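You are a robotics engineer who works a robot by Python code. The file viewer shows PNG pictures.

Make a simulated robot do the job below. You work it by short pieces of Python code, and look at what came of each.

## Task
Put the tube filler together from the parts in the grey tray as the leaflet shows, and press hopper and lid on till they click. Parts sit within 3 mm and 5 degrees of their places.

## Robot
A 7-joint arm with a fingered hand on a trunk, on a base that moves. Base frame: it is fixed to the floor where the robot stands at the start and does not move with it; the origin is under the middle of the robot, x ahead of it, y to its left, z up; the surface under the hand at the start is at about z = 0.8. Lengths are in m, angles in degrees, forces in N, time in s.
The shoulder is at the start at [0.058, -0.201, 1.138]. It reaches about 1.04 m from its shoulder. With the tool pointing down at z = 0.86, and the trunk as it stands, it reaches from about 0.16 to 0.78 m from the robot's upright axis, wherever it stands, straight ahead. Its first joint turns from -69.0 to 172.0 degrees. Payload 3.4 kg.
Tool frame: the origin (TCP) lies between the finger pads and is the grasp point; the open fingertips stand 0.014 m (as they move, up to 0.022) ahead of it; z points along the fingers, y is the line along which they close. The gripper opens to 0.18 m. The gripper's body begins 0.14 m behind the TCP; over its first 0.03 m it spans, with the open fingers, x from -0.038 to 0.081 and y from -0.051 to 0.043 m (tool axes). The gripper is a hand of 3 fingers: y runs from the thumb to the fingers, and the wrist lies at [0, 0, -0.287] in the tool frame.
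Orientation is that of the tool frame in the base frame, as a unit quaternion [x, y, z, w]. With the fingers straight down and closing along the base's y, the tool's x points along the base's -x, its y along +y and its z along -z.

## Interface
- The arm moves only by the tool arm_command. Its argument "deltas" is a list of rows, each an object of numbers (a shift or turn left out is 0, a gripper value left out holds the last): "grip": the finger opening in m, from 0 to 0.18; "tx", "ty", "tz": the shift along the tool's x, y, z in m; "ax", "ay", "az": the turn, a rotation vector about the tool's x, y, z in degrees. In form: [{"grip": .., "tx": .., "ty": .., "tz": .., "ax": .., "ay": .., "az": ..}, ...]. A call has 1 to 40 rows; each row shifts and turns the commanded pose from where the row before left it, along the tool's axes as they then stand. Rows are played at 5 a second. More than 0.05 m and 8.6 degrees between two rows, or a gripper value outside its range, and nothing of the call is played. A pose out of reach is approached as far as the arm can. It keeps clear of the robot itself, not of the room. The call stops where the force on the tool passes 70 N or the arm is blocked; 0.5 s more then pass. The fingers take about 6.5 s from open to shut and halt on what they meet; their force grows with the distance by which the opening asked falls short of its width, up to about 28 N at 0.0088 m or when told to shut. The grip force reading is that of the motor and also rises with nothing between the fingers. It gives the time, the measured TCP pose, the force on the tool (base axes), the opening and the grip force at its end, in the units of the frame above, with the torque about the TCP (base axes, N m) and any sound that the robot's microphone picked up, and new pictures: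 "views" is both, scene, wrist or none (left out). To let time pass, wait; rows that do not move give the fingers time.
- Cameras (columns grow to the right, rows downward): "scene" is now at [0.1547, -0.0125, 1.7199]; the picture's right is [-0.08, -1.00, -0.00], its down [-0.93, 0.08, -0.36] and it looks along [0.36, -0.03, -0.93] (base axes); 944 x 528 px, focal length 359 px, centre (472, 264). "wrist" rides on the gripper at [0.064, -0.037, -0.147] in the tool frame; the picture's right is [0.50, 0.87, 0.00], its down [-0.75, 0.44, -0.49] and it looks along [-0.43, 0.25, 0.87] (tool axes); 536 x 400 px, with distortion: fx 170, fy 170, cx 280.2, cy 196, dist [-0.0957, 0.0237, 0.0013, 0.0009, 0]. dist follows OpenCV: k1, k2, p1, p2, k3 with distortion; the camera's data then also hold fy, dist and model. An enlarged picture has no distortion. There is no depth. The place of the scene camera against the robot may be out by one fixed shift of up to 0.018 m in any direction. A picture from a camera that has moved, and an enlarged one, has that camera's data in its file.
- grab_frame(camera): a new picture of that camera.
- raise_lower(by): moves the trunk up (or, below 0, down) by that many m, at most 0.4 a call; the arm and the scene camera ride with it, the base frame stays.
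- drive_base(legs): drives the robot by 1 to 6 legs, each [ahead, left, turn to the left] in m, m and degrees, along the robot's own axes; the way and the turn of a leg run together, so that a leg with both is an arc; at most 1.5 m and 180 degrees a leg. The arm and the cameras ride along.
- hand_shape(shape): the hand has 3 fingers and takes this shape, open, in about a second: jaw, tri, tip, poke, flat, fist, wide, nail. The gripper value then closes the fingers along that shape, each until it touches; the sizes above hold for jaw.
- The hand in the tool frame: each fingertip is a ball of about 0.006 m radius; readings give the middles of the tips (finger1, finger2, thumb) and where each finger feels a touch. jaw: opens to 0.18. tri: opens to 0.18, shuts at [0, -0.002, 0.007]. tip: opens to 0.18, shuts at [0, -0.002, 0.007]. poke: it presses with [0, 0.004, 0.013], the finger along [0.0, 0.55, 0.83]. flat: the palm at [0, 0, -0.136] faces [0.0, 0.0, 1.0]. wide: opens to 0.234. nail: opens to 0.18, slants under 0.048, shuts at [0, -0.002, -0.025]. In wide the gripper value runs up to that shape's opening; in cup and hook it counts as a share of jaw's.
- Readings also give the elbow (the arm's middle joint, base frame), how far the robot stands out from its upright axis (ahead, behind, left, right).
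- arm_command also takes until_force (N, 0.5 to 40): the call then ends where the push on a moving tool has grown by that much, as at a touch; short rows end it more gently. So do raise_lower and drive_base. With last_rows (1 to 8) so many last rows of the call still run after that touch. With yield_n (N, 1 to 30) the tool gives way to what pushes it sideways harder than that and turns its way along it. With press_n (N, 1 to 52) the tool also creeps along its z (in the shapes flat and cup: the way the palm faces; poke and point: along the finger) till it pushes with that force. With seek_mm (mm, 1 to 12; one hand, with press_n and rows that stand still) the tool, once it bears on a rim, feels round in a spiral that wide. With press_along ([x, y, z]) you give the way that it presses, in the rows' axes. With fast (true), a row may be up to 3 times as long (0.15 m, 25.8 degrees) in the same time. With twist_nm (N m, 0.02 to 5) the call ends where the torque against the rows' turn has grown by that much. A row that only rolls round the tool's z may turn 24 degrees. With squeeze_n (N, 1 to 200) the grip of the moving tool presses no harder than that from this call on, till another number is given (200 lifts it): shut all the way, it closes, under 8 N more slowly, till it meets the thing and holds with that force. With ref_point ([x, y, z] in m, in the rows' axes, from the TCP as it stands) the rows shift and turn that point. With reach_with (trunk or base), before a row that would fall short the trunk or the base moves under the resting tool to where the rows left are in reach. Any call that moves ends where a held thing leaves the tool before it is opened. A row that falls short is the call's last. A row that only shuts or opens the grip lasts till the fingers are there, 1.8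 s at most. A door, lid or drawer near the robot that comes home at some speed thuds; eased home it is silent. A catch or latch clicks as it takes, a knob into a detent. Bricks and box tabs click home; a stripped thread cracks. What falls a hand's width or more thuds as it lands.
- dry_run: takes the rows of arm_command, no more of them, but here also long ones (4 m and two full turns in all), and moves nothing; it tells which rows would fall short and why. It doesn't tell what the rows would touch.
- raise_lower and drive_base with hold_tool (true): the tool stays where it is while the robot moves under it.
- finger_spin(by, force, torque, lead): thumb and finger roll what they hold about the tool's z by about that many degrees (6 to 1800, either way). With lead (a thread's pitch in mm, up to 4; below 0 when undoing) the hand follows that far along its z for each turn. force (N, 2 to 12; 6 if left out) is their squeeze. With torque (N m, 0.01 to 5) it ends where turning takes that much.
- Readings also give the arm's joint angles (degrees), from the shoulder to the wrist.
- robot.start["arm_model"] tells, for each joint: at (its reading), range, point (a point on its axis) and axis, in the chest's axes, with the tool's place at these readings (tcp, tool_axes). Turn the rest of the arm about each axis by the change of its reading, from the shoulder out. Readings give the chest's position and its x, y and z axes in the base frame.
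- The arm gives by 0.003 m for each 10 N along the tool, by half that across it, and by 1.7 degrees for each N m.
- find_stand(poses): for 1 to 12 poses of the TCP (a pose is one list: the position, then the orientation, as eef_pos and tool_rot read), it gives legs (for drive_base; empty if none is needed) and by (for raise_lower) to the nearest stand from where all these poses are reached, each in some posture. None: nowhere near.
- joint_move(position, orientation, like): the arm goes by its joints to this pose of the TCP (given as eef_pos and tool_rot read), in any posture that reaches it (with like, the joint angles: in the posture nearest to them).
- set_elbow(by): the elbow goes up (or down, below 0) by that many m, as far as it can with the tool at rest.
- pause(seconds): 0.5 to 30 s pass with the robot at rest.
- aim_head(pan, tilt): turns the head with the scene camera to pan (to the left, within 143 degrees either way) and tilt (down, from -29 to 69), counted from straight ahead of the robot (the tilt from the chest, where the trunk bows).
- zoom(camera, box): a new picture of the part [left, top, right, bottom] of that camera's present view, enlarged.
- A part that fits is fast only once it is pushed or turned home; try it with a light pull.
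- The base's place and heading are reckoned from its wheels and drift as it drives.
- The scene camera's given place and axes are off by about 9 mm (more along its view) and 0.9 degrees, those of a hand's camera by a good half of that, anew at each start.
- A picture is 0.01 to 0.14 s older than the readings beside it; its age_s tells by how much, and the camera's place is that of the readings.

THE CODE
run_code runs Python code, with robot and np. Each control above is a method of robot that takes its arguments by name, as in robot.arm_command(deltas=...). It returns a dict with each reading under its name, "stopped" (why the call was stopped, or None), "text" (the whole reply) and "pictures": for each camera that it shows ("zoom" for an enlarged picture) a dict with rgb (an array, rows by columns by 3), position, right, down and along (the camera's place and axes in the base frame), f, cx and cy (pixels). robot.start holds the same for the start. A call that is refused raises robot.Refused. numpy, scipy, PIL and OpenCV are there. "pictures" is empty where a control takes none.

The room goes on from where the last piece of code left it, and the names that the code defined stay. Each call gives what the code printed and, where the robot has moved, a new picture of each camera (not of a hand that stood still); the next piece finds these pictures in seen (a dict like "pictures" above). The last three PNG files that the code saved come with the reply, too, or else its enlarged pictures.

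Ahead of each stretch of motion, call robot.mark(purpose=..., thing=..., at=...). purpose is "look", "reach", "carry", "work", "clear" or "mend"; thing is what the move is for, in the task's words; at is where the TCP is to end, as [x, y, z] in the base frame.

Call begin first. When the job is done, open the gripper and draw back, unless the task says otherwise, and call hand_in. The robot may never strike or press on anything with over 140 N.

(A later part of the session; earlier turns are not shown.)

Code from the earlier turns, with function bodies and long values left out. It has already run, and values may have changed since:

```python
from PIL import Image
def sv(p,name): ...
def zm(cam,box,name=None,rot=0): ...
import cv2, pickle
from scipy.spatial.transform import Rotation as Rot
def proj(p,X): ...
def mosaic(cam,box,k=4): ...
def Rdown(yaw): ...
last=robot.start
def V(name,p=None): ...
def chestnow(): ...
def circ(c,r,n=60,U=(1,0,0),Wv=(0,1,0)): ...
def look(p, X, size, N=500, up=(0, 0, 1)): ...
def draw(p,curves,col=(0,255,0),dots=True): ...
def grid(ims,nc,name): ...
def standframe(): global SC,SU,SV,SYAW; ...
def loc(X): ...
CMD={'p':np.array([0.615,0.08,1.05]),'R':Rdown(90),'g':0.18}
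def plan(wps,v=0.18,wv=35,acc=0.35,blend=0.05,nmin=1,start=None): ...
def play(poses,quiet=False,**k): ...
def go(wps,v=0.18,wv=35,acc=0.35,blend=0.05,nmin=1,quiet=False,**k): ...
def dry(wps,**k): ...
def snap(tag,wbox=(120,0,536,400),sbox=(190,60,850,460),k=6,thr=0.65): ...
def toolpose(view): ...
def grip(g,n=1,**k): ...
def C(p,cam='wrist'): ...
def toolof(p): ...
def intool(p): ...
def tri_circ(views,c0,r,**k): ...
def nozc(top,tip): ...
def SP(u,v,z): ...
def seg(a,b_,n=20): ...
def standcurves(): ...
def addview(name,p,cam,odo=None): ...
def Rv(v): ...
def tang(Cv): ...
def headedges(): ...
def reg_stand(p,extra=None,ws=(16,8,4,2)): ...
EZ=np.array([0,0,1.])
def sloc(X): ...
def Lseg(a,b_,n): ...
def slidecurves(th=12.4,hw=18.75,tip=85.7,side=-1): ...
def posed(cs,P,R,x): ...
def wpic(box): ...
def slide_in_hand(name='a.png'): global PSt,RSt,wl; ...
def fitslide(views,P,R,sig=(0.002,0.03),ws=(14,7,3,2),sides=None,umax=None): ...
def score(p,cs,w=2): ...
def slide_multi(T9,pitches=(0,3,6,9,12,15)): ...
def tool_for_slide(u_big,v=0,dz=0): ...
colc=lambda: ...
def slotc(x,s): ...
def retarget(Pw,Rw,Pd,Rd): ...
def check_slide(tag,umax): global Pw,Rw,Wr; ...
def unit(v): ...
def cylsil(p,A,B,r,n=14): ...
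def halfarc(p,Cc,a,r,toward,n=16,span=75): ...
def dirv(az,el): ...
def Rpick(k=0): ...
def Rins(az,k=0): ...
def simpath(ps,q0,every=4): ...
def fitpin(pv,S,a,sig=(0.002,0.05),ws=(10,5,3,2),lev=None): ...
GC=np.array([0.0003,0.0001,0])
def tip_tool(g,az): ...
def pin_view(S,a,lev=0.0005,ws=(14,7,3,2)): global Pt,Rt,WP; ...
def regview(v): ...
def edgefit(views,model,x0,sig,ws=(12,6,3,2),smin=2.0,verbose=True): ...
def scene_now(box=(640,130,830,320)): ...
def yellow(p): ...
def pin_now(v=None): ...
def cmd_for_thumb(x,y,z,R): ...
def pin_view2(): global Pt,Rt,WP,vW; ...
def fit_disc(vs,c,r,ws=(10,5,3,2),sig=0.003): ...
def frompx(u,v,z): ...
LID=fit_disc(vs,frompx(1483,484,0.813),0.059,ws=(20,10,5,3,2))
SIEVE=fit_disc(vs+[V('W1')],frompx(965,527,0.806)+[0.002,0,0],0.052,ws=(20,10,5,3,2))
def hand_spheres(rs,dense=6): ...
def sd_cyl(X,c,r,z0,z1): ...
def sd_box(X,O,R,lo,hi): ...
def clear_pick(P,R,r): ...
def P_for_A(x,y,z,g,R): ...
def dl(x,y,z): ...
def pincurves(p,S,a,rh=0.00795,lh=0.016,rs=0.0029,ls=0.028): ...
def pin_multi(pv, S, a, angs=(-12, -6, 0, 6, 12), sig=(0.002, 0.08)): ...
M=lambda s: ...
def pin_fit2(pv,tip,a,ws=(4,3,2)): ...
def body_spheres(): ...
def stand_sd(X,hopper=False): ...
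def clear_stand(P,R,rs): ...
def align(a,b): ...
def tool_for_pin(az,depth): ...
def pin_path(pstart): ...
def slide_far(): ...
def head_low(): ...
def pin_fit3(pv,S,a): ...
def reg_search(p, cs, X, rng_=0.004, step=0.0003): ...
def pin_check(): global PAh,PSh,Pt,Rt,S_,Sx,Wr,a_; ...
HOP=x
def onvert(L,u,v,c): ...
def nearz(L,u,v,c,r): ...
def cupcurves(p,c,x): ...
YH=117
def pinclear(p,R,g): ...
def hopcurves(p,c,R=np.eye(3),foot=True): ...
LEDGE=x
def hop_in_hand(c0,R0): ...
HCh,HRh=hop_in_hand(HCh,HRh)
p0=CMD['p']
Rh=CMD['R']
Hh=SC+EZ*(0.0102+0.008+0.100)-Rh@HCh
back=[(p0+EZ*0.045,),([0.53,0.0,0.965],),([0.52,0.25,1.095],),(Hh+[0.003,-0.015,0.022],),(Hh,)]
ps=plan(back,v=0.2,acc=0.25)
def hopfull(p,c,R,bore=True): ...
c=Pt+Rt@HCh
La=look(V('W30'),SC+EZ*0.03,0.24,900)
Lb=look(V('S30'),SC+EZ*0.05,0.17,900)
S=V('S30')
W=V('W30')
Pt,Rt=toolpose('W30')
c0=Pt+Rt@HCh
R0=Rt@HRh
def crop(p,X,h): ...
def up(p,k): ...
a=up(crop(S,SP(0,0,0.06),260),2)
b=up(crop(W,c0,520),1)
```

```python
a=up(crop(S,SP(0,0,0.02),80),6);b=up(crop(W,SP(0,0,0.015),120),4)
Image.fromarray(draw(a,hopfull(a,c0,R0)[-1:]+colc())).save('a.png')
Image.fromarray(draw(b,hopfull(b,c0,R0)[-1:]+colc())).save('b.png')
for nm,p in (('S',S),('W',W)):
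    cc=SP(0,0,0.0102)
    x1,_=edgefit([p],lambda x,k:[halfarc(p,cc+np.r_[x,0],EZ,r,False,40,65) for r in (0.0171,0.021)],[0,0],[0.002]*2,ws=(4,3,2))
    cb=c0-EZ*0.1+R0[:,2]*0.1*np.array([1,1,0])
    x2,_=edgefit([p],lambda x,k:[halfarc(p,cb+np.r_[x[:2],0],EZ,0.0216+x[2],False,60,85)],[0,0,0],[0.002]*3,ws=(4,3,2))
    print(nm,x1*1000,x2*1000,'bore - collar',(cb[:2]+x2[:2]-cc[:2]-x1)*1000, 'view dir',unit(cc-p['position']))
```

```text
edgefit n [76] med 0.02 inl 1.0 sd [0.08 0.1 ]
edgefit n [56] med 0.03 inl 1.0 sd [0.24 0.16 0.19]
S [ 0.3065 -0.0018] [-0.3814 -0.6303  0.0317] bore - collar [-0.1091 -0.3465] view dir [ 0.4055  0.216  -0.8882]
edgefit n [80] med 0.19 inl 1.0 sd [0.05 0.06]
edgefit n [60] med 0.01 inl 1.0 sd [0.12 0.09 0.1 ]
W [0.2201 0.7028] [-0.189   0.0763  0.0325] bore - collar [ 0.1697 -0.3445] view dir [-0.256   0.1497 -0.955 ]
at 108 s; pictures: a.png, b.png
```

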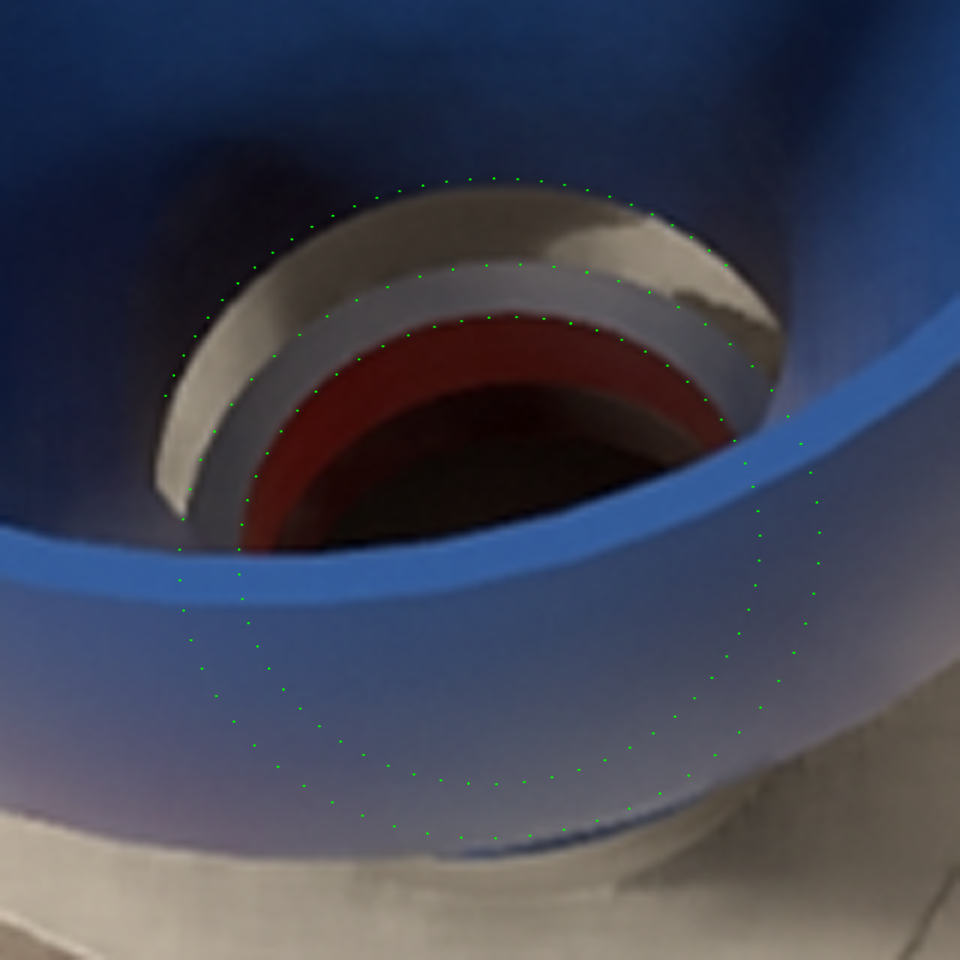

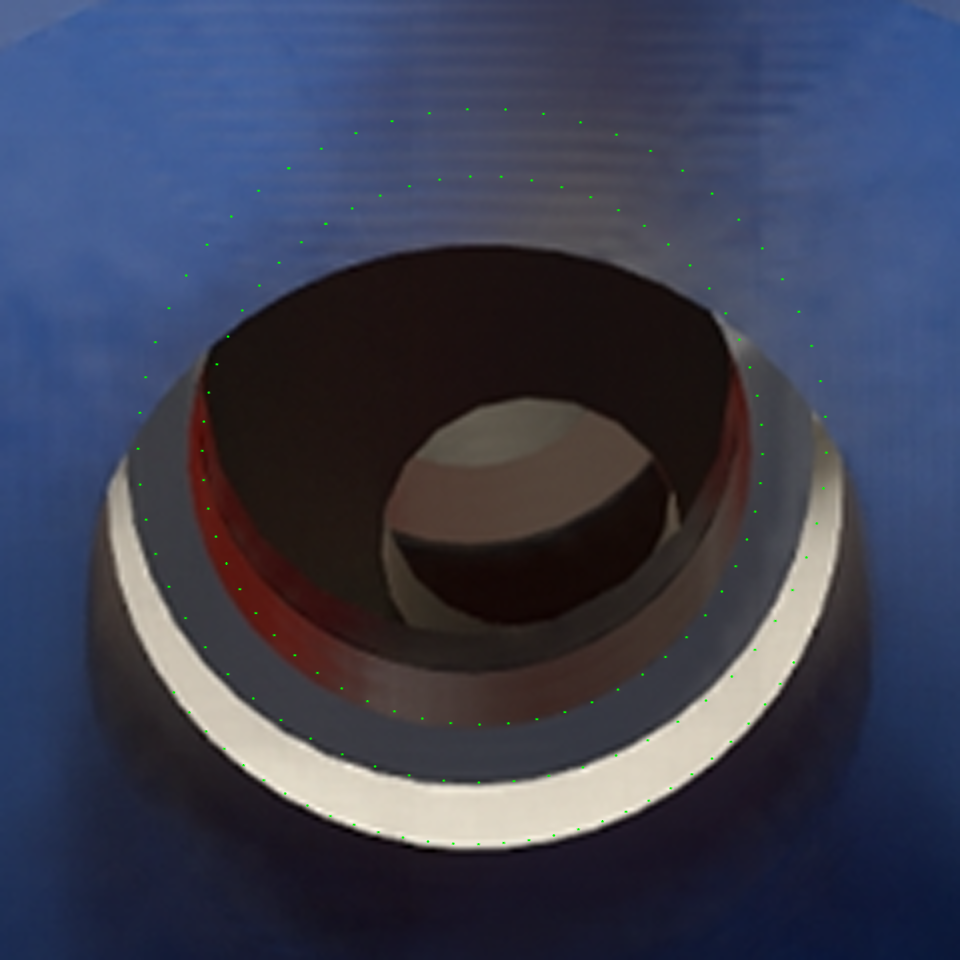

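```python
p0=CMD['p'].copy()
robot.mark(purpose='carry',thing='hopper',at=[0.4828,0.4046,1.043])
r=go([(p0+[0,0.00035,-0.006],None,None),(p0+[0,0.00035,-0.0215],None,None)],v=0.02,blend=0.002,until_force=8)
print(r['text'])
```

```text
time: 110.3
eef_pos: [0.4831, 0.4043, 1.0468]
tool_rot: [0.854, -0.52, 0.001, -0.001]
ft_force: [-0.1, 0.6, 3.8]
wrist_torque: [-0.03, 0.01, 0.0]
finger_gap: 0.1072
finger_force: 13.6
shape: jaw
fingertips: [[0.052, 0.0309, 0.0067], [-0.053, 0.0315, 0.0071], [-0.0009, -0.0599, 0.007]]
touch: [[0.0489, 0.0289, 0.0073], [-0.0496, 0.0286, 0.0068], [0.0002, -0.0568, 0.0074]]
joint angles: [119.8, 16.7, -93.1, 79.7, -69.7, 97.1, 54.0]
elbow: [0.4608, 0.0533, 1.2803]
joints allow a turn about the tool's z of: [140.0, -220.0]
heard: snap
stopped None | cmd [0.4828 0.4046 1.0424] err mm [ 0.3 -0.3  4.4] deg [ 0.04 -0.16  0.33] chest [0.0263, 0.2082, 1.1408]
time: 110.3
eef_pos: [0.4831, 0.4043, 1.0468]
tool_rot: [0.854, -0.52, 0.001, -0.001]
ft_force: [-0.1, 0.6, 3.8]
wrist_torque: [-0.03, 0.01, 0.0]
finger_gap: 0.1072
finger_force: 13.6
shape: jaw
fingertips: [[0.052, 0.0309, 0.0067], [-0.053, 0.0315, 0.0071], [-0.0009, -0.0599, 0.007]]
touch: [[0.0489, 0.0289, 0.0073], [-0.0496, 0.0286, 0.0068], [0.0002, -0.0568, 0.0074]]
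joint angles: [119.8, 16.7, -93.1, 79.7, -69.7, 97.1, 54.0]
elbow: [0.4608, 0.0533, 1.2803]
joints allow a turn about the tool's z of: [140.0, -220.0]
trunk travel left (down, up): [-0.246, 0.296]
robot x, y, heading: [-0.016, 0.1943, 17.2]
stands out: [0.645, 0.282, 0.265, 0.356]
chest position: [0.0263, 0.2082, 1.1408]
chest axes: [[0.9452, 0.2986, -0.1316], [-0.3009, 0.9536, 0.0025], [0.1262, 0.0372, 0.9913]]
head pan, tilt: [-4.6, 68.8]
heard: snap
at 110 s; pictures: scene, wrist
```

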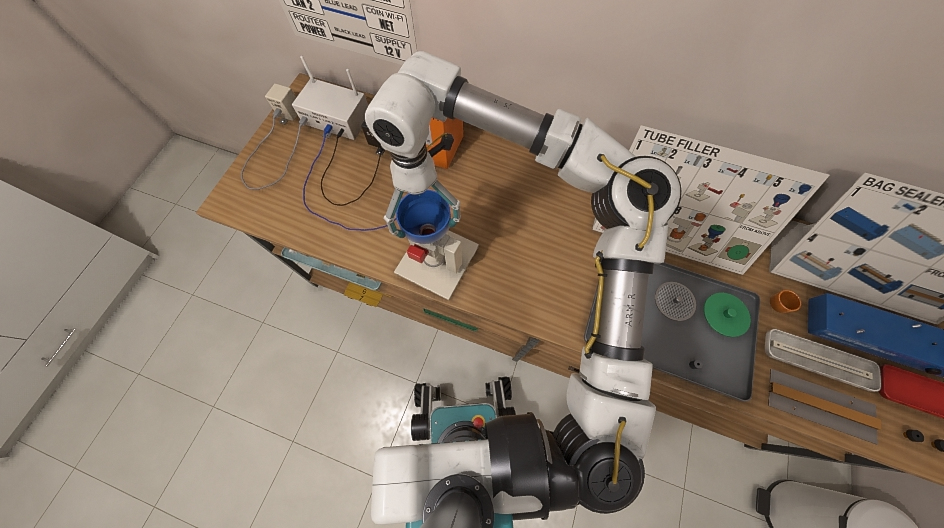

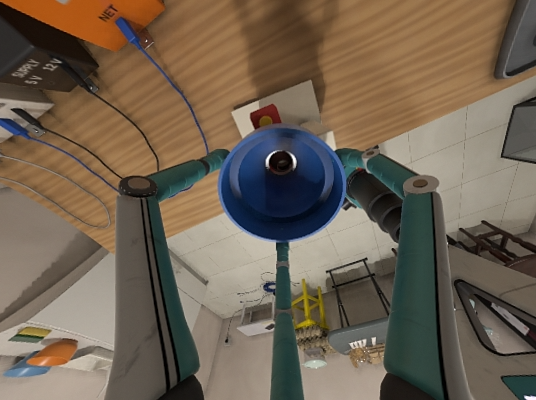

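```python
snap('31')
S=V('S31')
def fit_hop(p,c=None):
    c=SP(0,0,0.1) if c is None else c
    mod=lambda x,k:hopfull(p,c+x[:3],Rot.from_rotvec([x[3],x[4],0]).as_matrix(),False)
    x,sd=edgefit([p],mod,[0]*5,[0.002]*3+[0.02]*2,ws=(8,5,3,2));print('hopper',loc(c+x[:3]),np.degrees(x[3:]));return c+x[:3],Rot.from_rotvec([x[3],x[4],0]).as_matrix()
c1,R1=fit_hop(S)
ch,Rh=hop_in_hand(HCh,HRh)
a=up(crop(S,SP(0,0,0.06),260),2)
Image.fromarray(draw(a,hopfull(a,SP(0,0,0.1),np.eye(3))+colc()+headedges())).save('a.png')
```

```text
W 1
S 50
edgefit n [270] med 0.17 inl 0.88 sd [0.27 0.16 0.56 2.06 2.12]
hopper [  0.3   0.1 100.3] [-0.0544  0.1469]
edgefit n [223] med 0.21 inl 1.0 sd [0.03 0.03 0.06 1.28 1.31]
hopper rim in hand [  0.4605   0.5372 -10.2396] [0.0678 0.0124]
at 110 s; pictures: a.png
```

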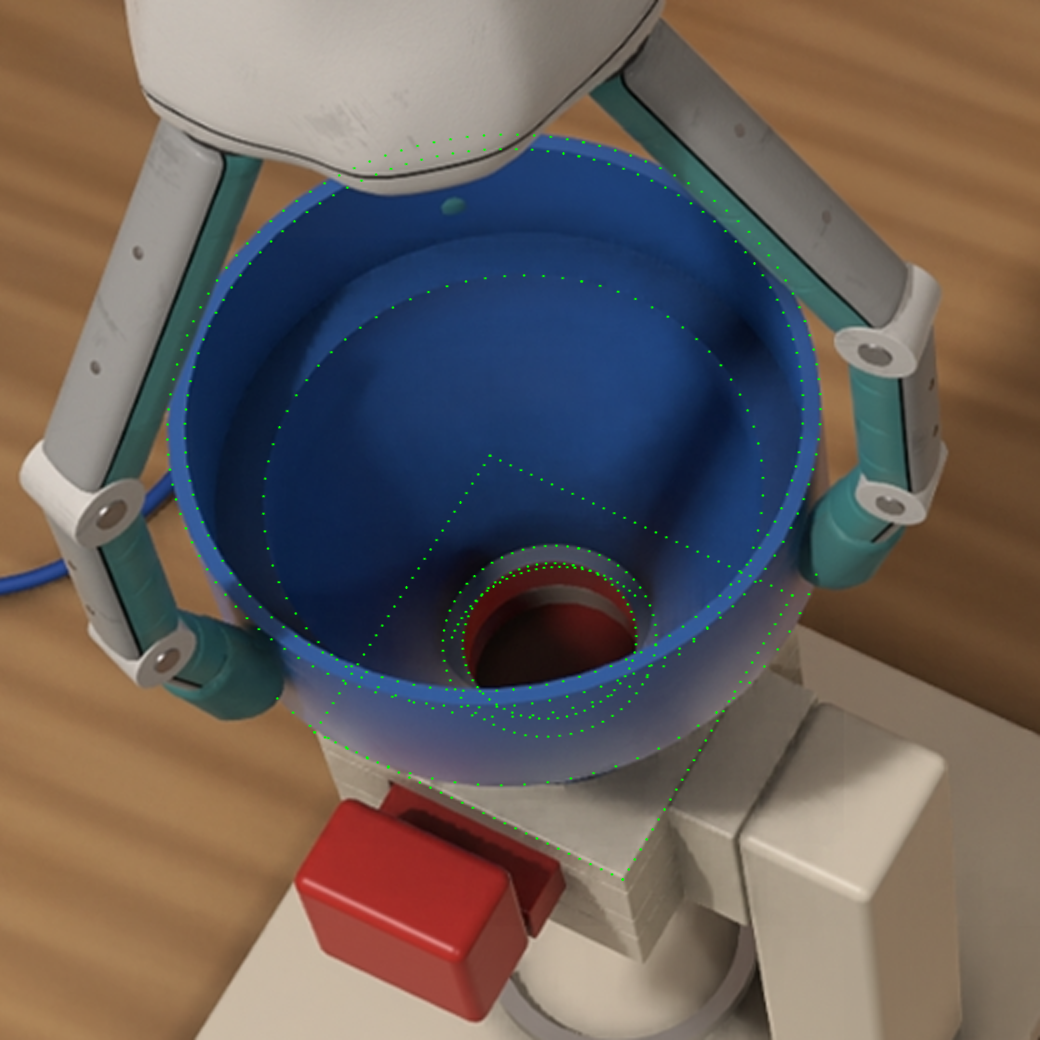

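```python
p0=CMD['p'].copy()
robot.mark(purpose='work',thing='hopper',at=list(p0+[0,0,0.0032]))
r=go([(p0+[0,0,0.0032],None,None)],v=0.01,nmin=3,until_force=9)
S=scene_now if False else None
```

```text
time: 111.4
eef_pos: [0.483, 0.4043, 1.0473]
tool_rot: [0.854, -0.52, 0.0, 0.0]
ft_force: [0.5, -0.1, -0.8]
wrist_torque: [-0.03, 0.03, 0.04]
finger_gap: 0.1076
finger_force: 14.0
shape: jaw
fingertips: [[0.052, 0.0309, 0.0067], [-0.053, 0.0315, 0.0071], [-0.0009, -0.0599, 0.007]]
touch: [[0.0488, 0.0288, 0.0073], [-0.05, 0.0288, 0.0065], [0.0005, -0.0578, 0.0071]]
joint angles: [119.9, 16.7, -93.1, 79.8, -69.7, 97.2, 54.1]
elbow: [0.4608, 0.0533, 1.2803]
joints allow a turn about the tool's z of: [140.0, -220.0]
stopped None | cmd [0.4828 0.4046 1.0456] err mm [ 0.2 -0.3  1.7] deg [0.   0.   0.33] chest [0.0269, 0.2085, 1.1407]
at 111 s; pictures: scene, wrist
```

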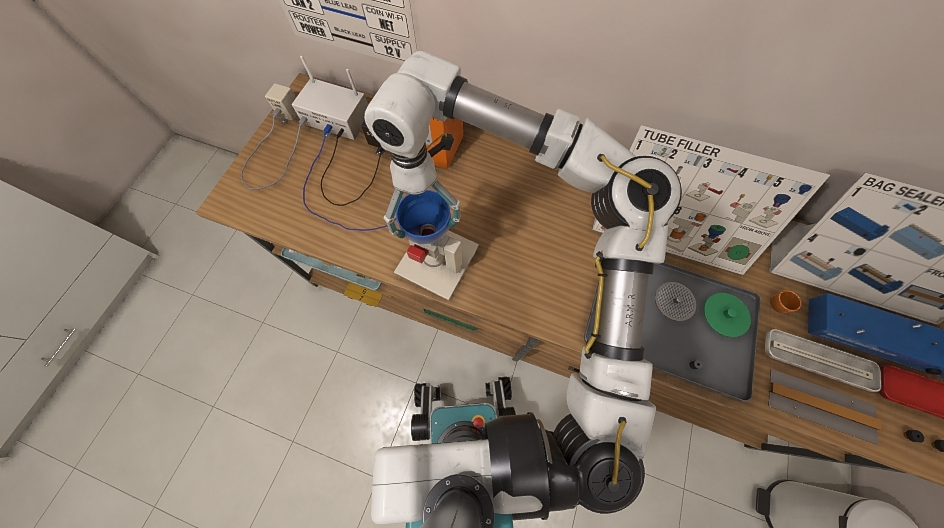

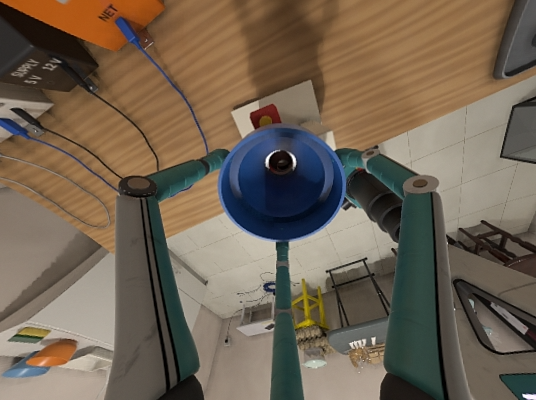

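```python
p0=CMD['p'].copy()
robot.mark(purpose='work',thing='hopper',at=list(p0+[0,0,0.0025]))
r=go([(p0+[0,0,0.0025],None,None)],v=0.01,nmin=2,until_force=9)
snap('32',wbox=None);S=V('S32');c1,R1=fit_hop(S);q=reg_stand(S,ws=(4,3,2))
a=up(crop(S,SP(0,0,0.0),340),1.5)
Image.fromarray(draw(a,hopfull(a,SP(0,0,0.1),np.eye(3))+colc()+headedges())).save('a.png')
```

```text
time: 112.0
eef_pos: [0.4822, 0.4049, 1.0469]
tool_rot: [0.854, -0.52, 0.001, 0.001]
ft_force: [0.1, 0.0, -6.4]
wrist_torque: [-0.02, 0.03, 0.08]
finger_gap: 0.1072
finger_force: 13.6
shape: jaw
fingertips: [[0.052, 0.0309, 0.0067], [-0.053, 0.0315, 0.0071], [-0.0009, -0.0599, 0.007]]
touch: [[0.0486, 0.0286, 0.0076], [-0.0506, 0.029, 0.0069], [0.0006, -0.0571, 0.0069]]
joint angles: [119.9, 16.7, -93.1, 79.7, -69.6, 97.3, 53.9]
elbow: [0.4608, 0.0533, 1.2803]
joints allow a turn about the tool's z of: [140.0, -220.0]
stopped None | cmd [0.4828 0.4046 1.0481] err mm [-0.6  0.3 -1.2] deg [-0.16 -0.04  0.33] chest [0.0271, 0.2086, 1.1406]
S 51
edgefit n [274] med 0.17 inl 0.88 sd [0.27 0.15 0.55 2.07 2.09]
hopper [  0.2   0.1 100.4] [-0.0599  0.1558]
edgefit n [62] med 0.4 inl 0.71 sd [0.39 0.25 0.95]
shift mm [-0.08  0.01  0.02]
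at 112 s; pictures: scene, wrist, a.png
```

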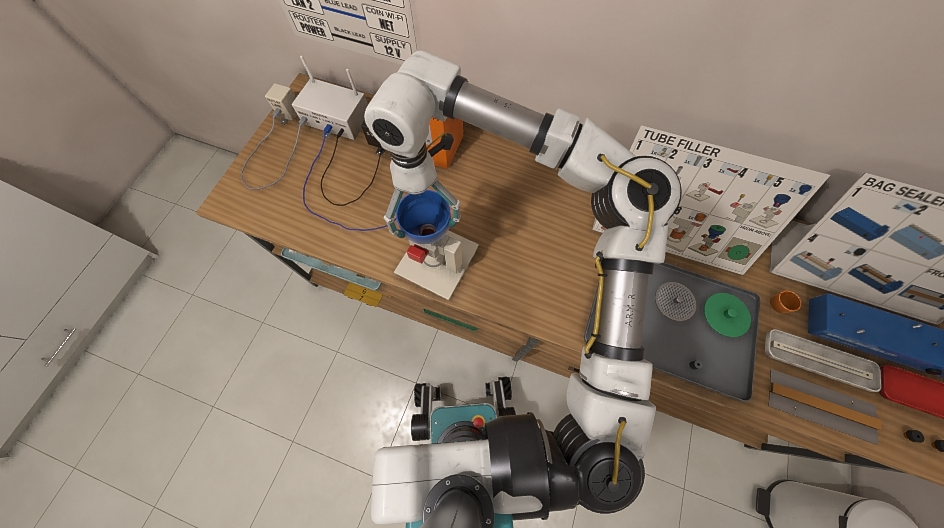

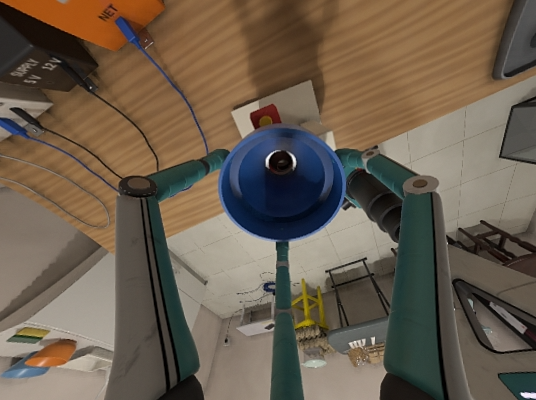

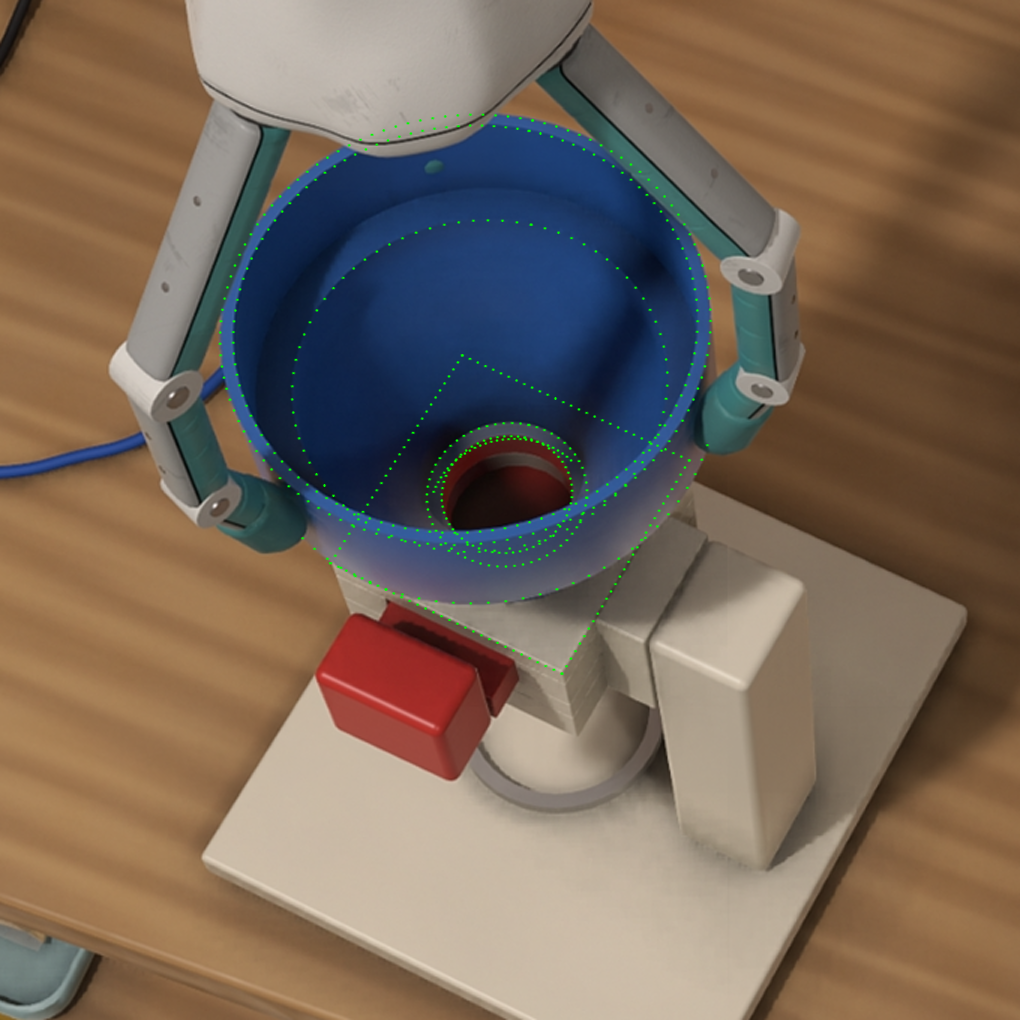

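```python
p=zm('scene',[640,260,820,360],'a.png');p=zm('scene',[625,120,835,280],'b.png')
```

```text
5.24 times; it has an f, cx and cy of its own
3.30 times; it has an f, cx and cy of its own
at 112 s; pictures: a.png, b.png
```

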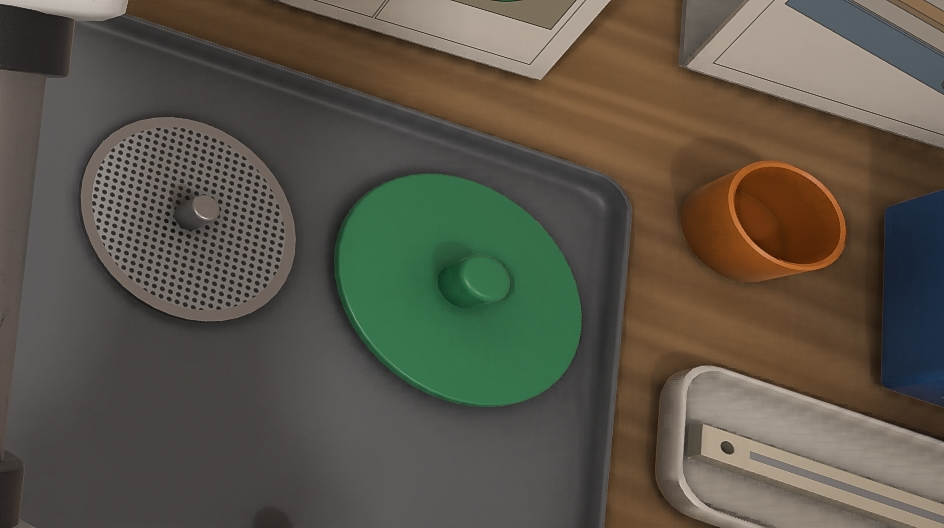

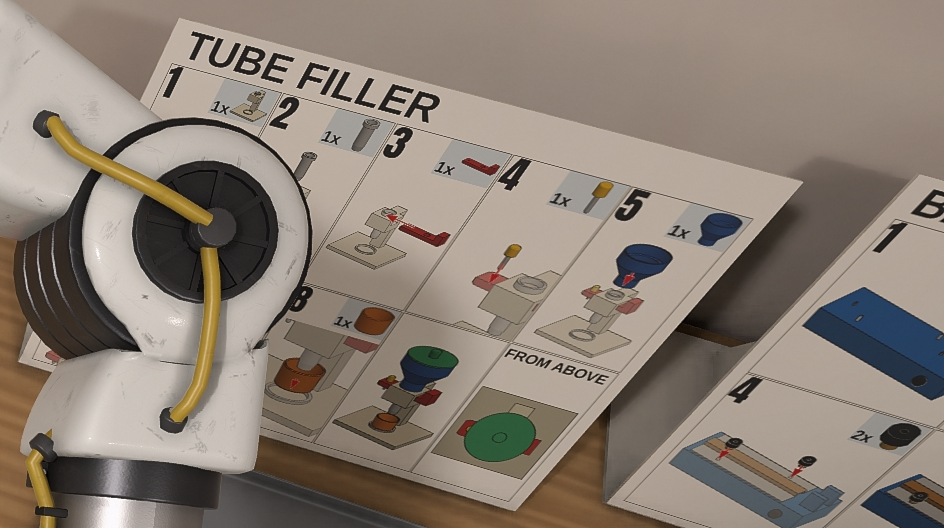

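```python
print(YH)
p0=CMD['p'].copy();cp,cR=chestnow()
YS=50
hov=np.r_[SIEVE[:2]+[-0.0015,0.002],0.858]
wps=[(p0+[0,0,0.06],None,0.13),(np.array([0.50,0.27,1.108]),Rdown(105),0.105),(np.array([0.53,-0.02,0.98]),Rdown(72),0.06),(hov+[0,0,0.05],Rdown(YS),0.036),(hov,None,None)]
dry(wps,v=0.2,blend=0.06)
q=simpath(plan(wps,v=0.2,blend=0.06),last['joint angles'])
# clearance from hopper
for p,R,g in plan(wps,v=0.2,blend=0.06)[:10]:
    Cs,Rr,ID=hand_spheres(g/2+0.0064);X=p+Cs@R.T;rad=np.hypot(*(X[:,:2]-SC[:2]).T)
    d=np.hypot(np.maximum(np.abs(rad-0.0564)-0.0015,0),np.maximum(X[:,2]-1.0556,0))-Rr
    print(np.round(p,3),round(g,3),round(d.min()*1000,1))
```

```text
117
24 every row is in reach
fingertips at the last pose, as now bent (base frame): [[0.454, -0.273, 0.853], [0.522, -0.193, 0.853], [0.558, -0.292, 0.853]]
0 [120.  17. -93.  79. -69.  98.  53.] 0.0 0.0 elbow [0.46 0.05 1.28] wrist [0.48 0.4  1.34]
4 [125.  26. -91.  83. -67. 103.  56.] 0.0 0.0 elbow [ 0.45 -0.01  1.3 ] wrist [0.49 0.33 1.4 ]
8 [125.  48. -94.  98. -69. 103.  64.] 0.0 0.0 elbow [ 0.42 -0.15  1.27] wrist [0.51 0.19 1.36]
12 [123.  69. -98. 105. -77. 103.  66.] 0.0 0.0 elbow [ 0.35 -0.26  1.21] wrist [0.52 0.05 1.3 ]
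16 [ 122.   88. -100.  105.  -85.  104.   61.] 0.0 0.0 elbow [ 0.26 -0.32  1.15] wrist [ 0.52 -0.1   1.24]
20 [ 121.  101. -100.   96.  -93.  103.   52.] 0.0 0.0 elbow [ 0.18 -0.35  1.12] wrist [ 0.51 -0.24  1.2 ]
23 [ 118.  103. -105.   96.  -94.   96.   51.] 0.0 0.0 elbow [ 0.17 -0.35  1.11] wrist [ 0.51 -0.25  1.15]
[0.483 0.405 1.055] 0.106 -5.4
[0.483 0.405 1.074] 0.115 3.9
[0.484 0.398 1.1  ] 0.129 28.9
[0.487 0.368 1.108] 0.123 35.4
[0.492 0.33  1.108] 0.116 35.3
[0.497 0.292 1.106] 0.109 36.2
[0.501 0.256 1.098] 0.103 51.3
[0.505 0.22  1.086] 0.097 77.0
[0.509 0.185 1.071] 0.092 104.1
[0.512 0.15  1.055] 0.086 132.2
at 112 s; pictures: scene, wrist
```

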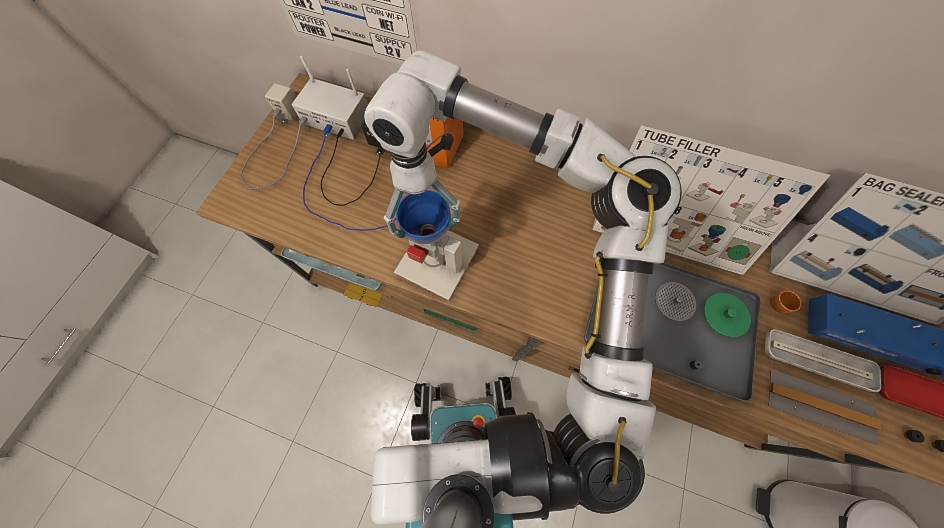

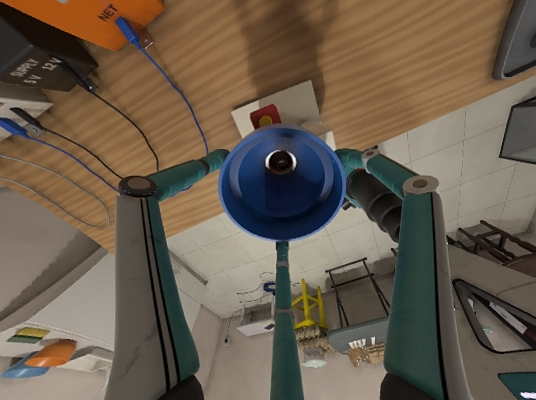

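```python
robot.mark(purpose='clear',thing='hopper',at=list(p0+[0,0,-0.002]))
r=play([(p0+[0,0,-0.002],CMD['R'],0.106),(p0+[0,0,-0.002],CMD['R'],0.128)],quiet=True);print(r['finger_gap'],r['ft_force'],r.get('heard'))
if r['finger_gap']>0.122:
    robot.mark(purpose='reach',thing='sieve',at=list(hov))
    r=go(wps,v=0.2,blend=0.06)
```

```text
0.1274 [-0.4, 0.1, -0.1] None
time: 118.6
eef_pos: [0.5107, -0.2525, 0.8587]
tool_rot: [-0.423, 0.906, 0.002, 0.0]
ft_force: [0.6, -0.7, -0.9]
wrist_torque: [0.03, 0.01, 0.03]
finger_gap: 0.0364
finger_force: 0.0
shape: jaw
fingertips: [[0.0212, 0.0119, 0.0065], [-0.0213, 0.012, 0.0069], [0.0003, -0.0243, 0.0074]]
joint angles: [110.0, 102.6, -97.8, 97.2, -92.4, 94.8, 52.2]
elbow: [0.1695, -0.3557, 1.1221]
joints allow a turn about the tool's z of: [120.0, -220.0]
stopped None | cmd [ 0.5106 -0.2527  0.858 ] err mm [0.1 0.2 0.7] deg [0.21 0.1  0.05] chest [0.0259, 0.2031, 1.1399]
at 119 s; pictures: scene, wrist
```

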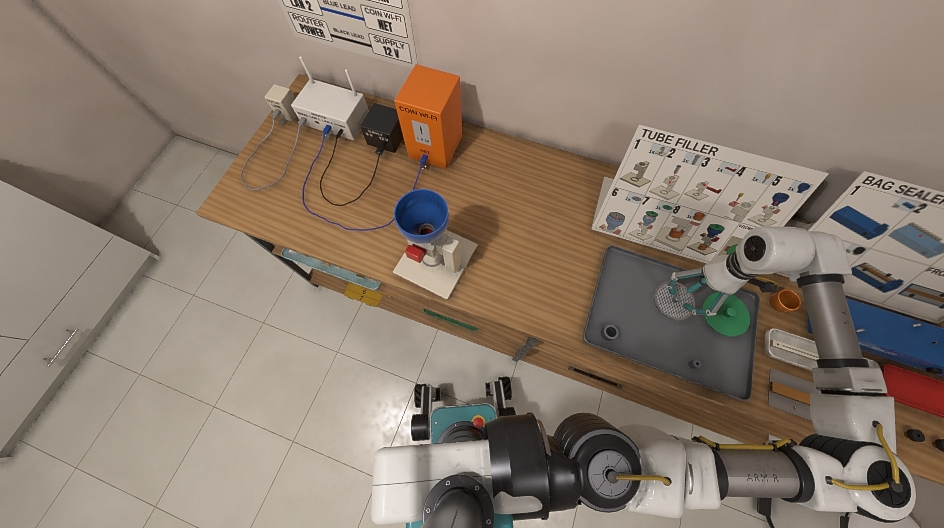

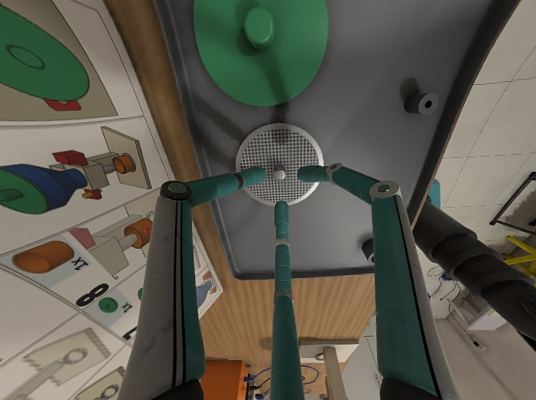

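```python
snap('33');regview('W33');regview('S33')
W=V('W33');S=V('S33');Pt,Rt=toolpose('W33');print(Pt,CMD['p'],np.degrees(Rot.from_matrix(Rt@CMD['R'].T).as_rotvec()))
xs=fit_disc([W,S],SIEVE[:3],SIEVE[3],ws=(6,4,2));xl=fit_disc([W,S],LID[:3],LID[3],ws=(6,4,2))
def knob(p,c,r,h,A=EZ):
    U=unit(np.cross(A,[0,1,0.01]));Wv=np.cross(A,U)
    return [circ(c+A*h,r,30,U,Wv),halfarc(p,c,A,r,True,14,85)]
a=up(crop(W,xs[:3],330),1.5);b=up(crop(W,xl[:3],560),1)
Image.fromarray(draw(a,[circ(xs[:3],xs[3],100)]+knob(a,xs[:3],0.007,0.019))).save('a.png')
Image.fromarray(draw(b,[circ(xl[:3],xl[3],100)]+knob(b,xl[:3],0.012,0.020))).save('b.png')
p=zm('scene',[590,180,750,265],'c.png')
```

```text
W 8
S 72
reg W33 8 [ 0.2  -0.62  0.19 -0.    0.04  0.  ] 0.21
reg S33 72 [ 0.01  0.03 -0.04 -0.   -0.01 -0.  ] 0.05
[ 0.5113 -0.2531  0.8585] [ 0.5106 -0.2527  0.858 ] [0.1531 0.0402 0.0161]
edgefit n [96, 101] med 0.19 inl 0.99 sd [0.04 0.04 0.09 0.03]
[ 0.5121 -0.2548  0.8072  0.0534]
edgefit n [74, 108] med 0.21 inl 0.93 sd [0.03 0.06 0.14 0.05]
[ 0.5049 -0.3847  0.8128  0.0587]
5.90 times; it has an f, cx and cy of its own
at 119 s; pictures: a.png, b.png, c.png
```

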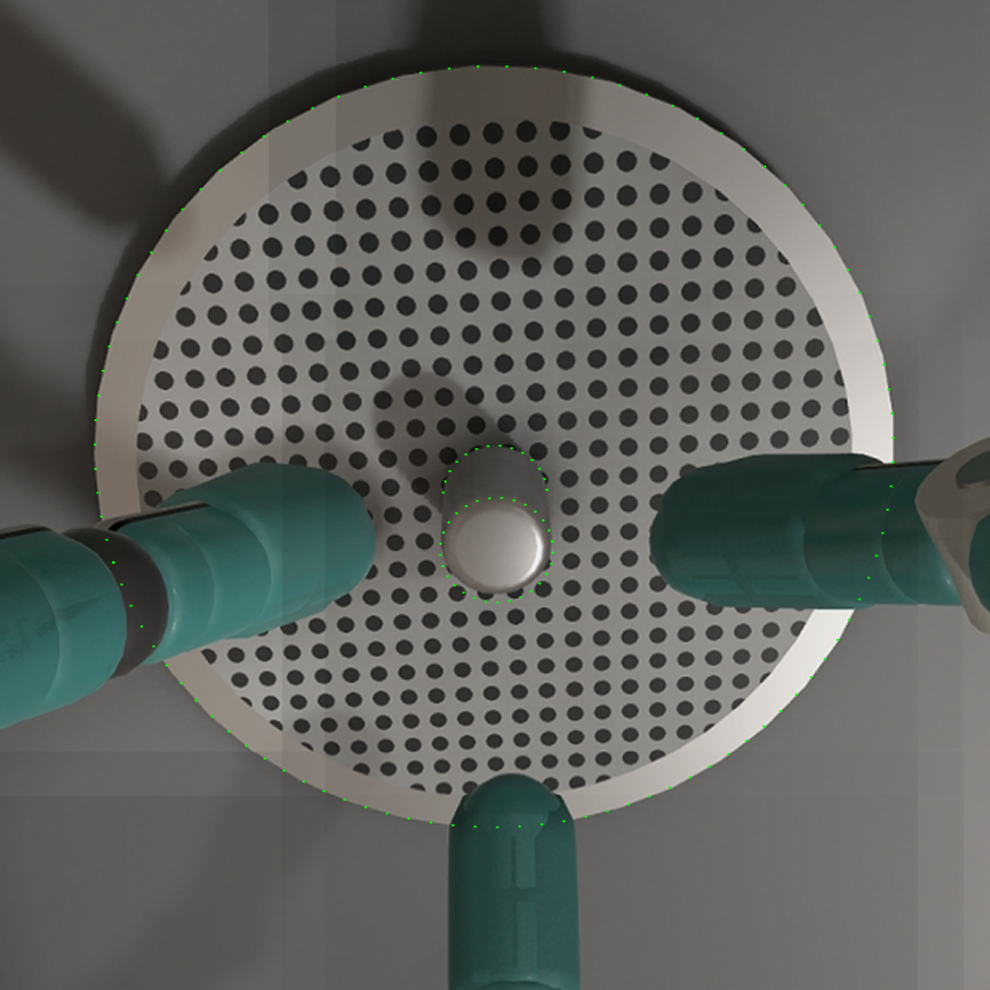

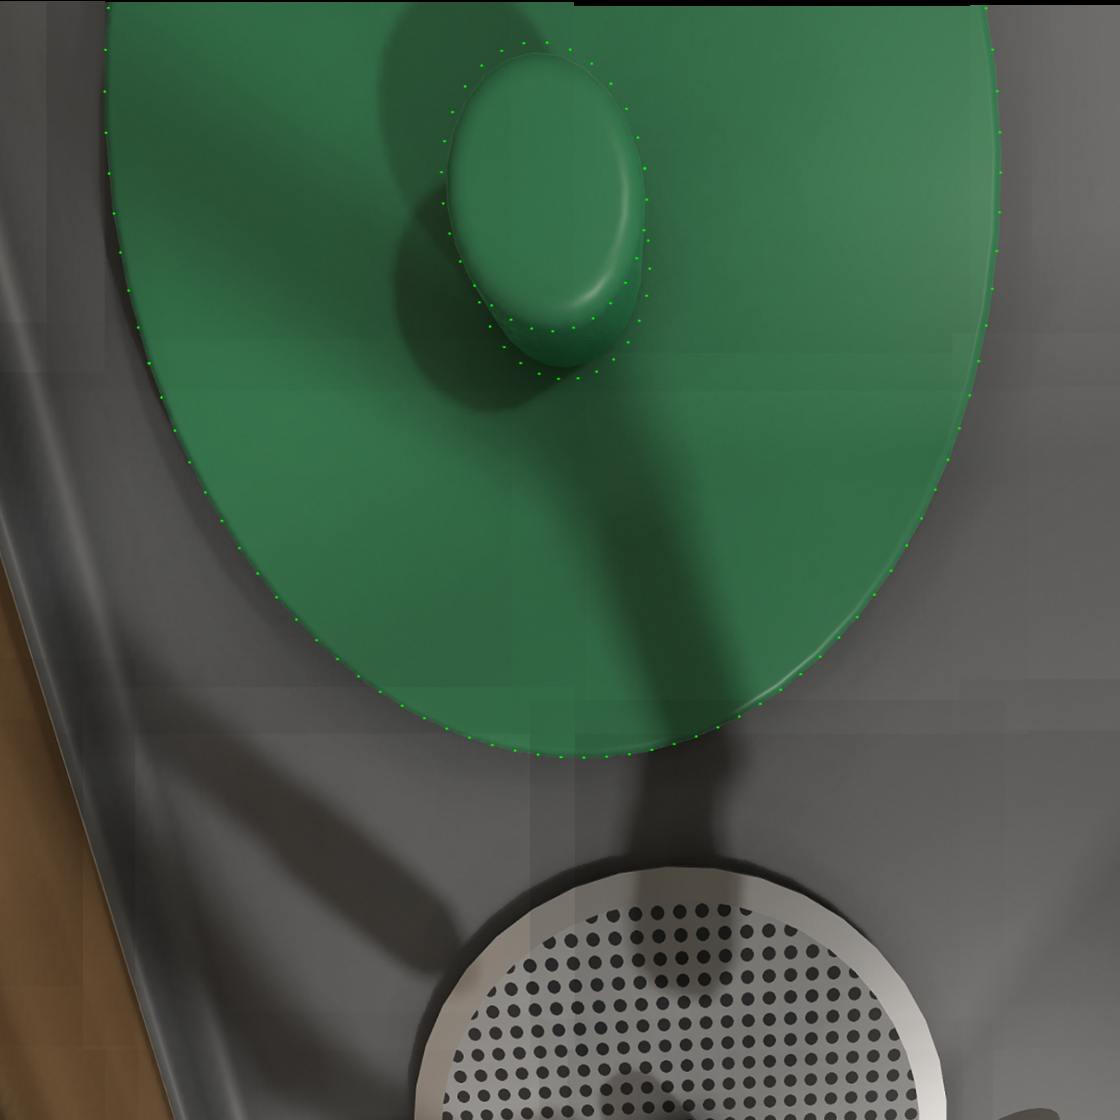

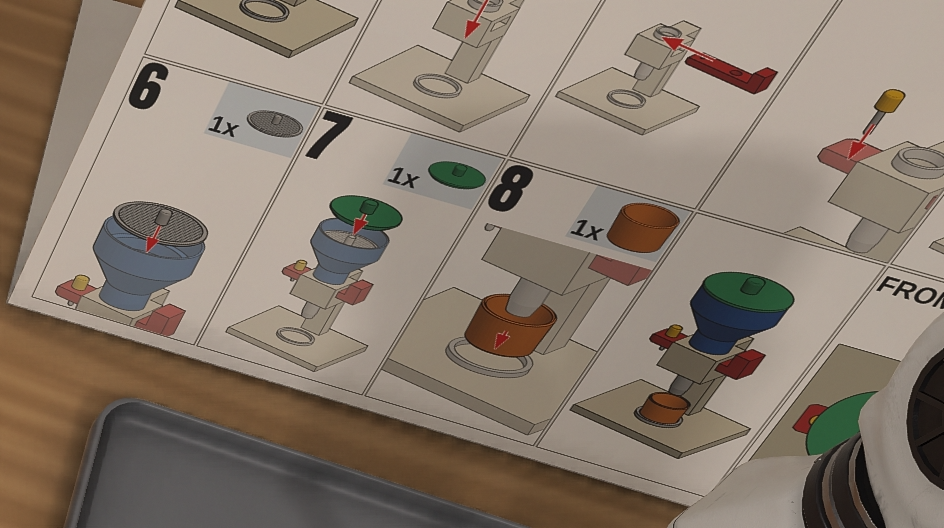

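```python
off=Pt+Rt@GC-CMD['p'];pg=np.r_[xs[:2],0.8266]-off
robot.mark(purpose='reach',thing='sieve',at=list(pg))
r=go([(pg,None,0.022)],v=0.05)
if not r['stopped'] and abs(r['ft_force'][2])<3:
    r=grip(0.008,n=2,squeeze_n=7)
W=mosaic('wrist',[190,110,380,290],6);T=intool(W)
c=np.array([0.0003,0.0001,0.0194])
def disc_in_hand(T,c0,r0,R0=np.eye(3),ws=(10,6,3,2)):
    def mod(x,k):
        R=Rot.from_rotvec([x[3],x[4],0]).as_matrix()@R0;return [circ(c0+x[:3],r0,140,R[:,0],R[:,1])]
    x,sd=edgefit([T],mod,[0]*5,[0.002]*3+[0.03]*2,ws=ws);R=Rot.from_rotvec([x[3],x[4],0]).as_matrix()@R0;print('in hand',(c0+x[:3])*1000,np.degrees(R[:2,2]));return c0+x[:3],R
SCh,SRh=disc_in_hand(T,c,0.0534)
Image.fromarray(draw(T,[circ(SCh,0.0534,100,SRh[:,0],SRh[:,1])]+knob(T,SCh,0.007,0.018,-SRh[:,2]))).save('a.png')
```

```text
time: 120.0
eef_pos: [0.5133, -0.2552, 0.827]
tool_rot: [-0.423, 0.906, 0.002, 0.001]
ft_force: [0.2, 0.0, 0.0]
wrist_torque: [0.02, 0.0, -0.02]
finger_gap: 0.0218
finger_force: 0.0
shape: jaw
fingertips: [[0.0145, 0.0081, 0.0065], [-0.0145, 0.0083, 0.0078], [-0.0002, -0.0175, 0.007]]
joint angles: [107.5, 102.5, -100.5, 96.6, -92.4, 89.6, 51.8]
elbow: [0.1675, -0.3534, 1.1212]
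joints allow a turn about the tool's z of: [120.0, -220.0]
stopped None | cmd [ 0.5116 -0.2543  0.8261] err mm [ 1.7 -0.9  0.9] deg [ 0.26 -0.01  0.05] chest [0.0259, 0.2031, 1.1399]
time: 121.0
eef_pos: [0.5133, -0.2552, 0.8269]
tool_rot: [-0.423, 0.906, 0.002, 0.001]
ft_force: [-0.5, 0.2, 0.2]
mean force: [0.0, -0.07, -0.13]
wrist_torque: [0.0, 0.0, -0.01]
finger_gap: 0.0127
finger_force: 7.0
shape: jaw
fingertips: [[0.0097, 0.0043, 0.0081], [-0.0104, 0.0061, 0.0072], [-0.0006, -0.01, 0.0057]]
touch: [[0.0062, 0.0033, 0.0073], [-0.0054, 0.0045, 0.0062], [0.0004, -0.0064, 0.0056]]
joint angles: [107.6, 102.5, -100.5, 96.6, -92.4, 89.6, 51.8]
elbow: [0.1675, -0.3534, 1.1212]
joints allow a turn about the tool's z of: [120.0, -220.0]
stopped None | cmd [ 0.5116 -0.2543  0.8261] err mm [ 1.7 -0.9  0.8] deg [ 0.26 -0.01  0.05] chest [0.0259, 0.2031, 1.1399]
edgefit n [114] med 0.2 inl 1.0 sd [0.04 0.04 0.14 2.55 2.72]
in hand [ 0.5362  0.8183 19.3562] [ 0.2407 -0.9131]
at 121 s; pictures: scene, wrist, a.png
```

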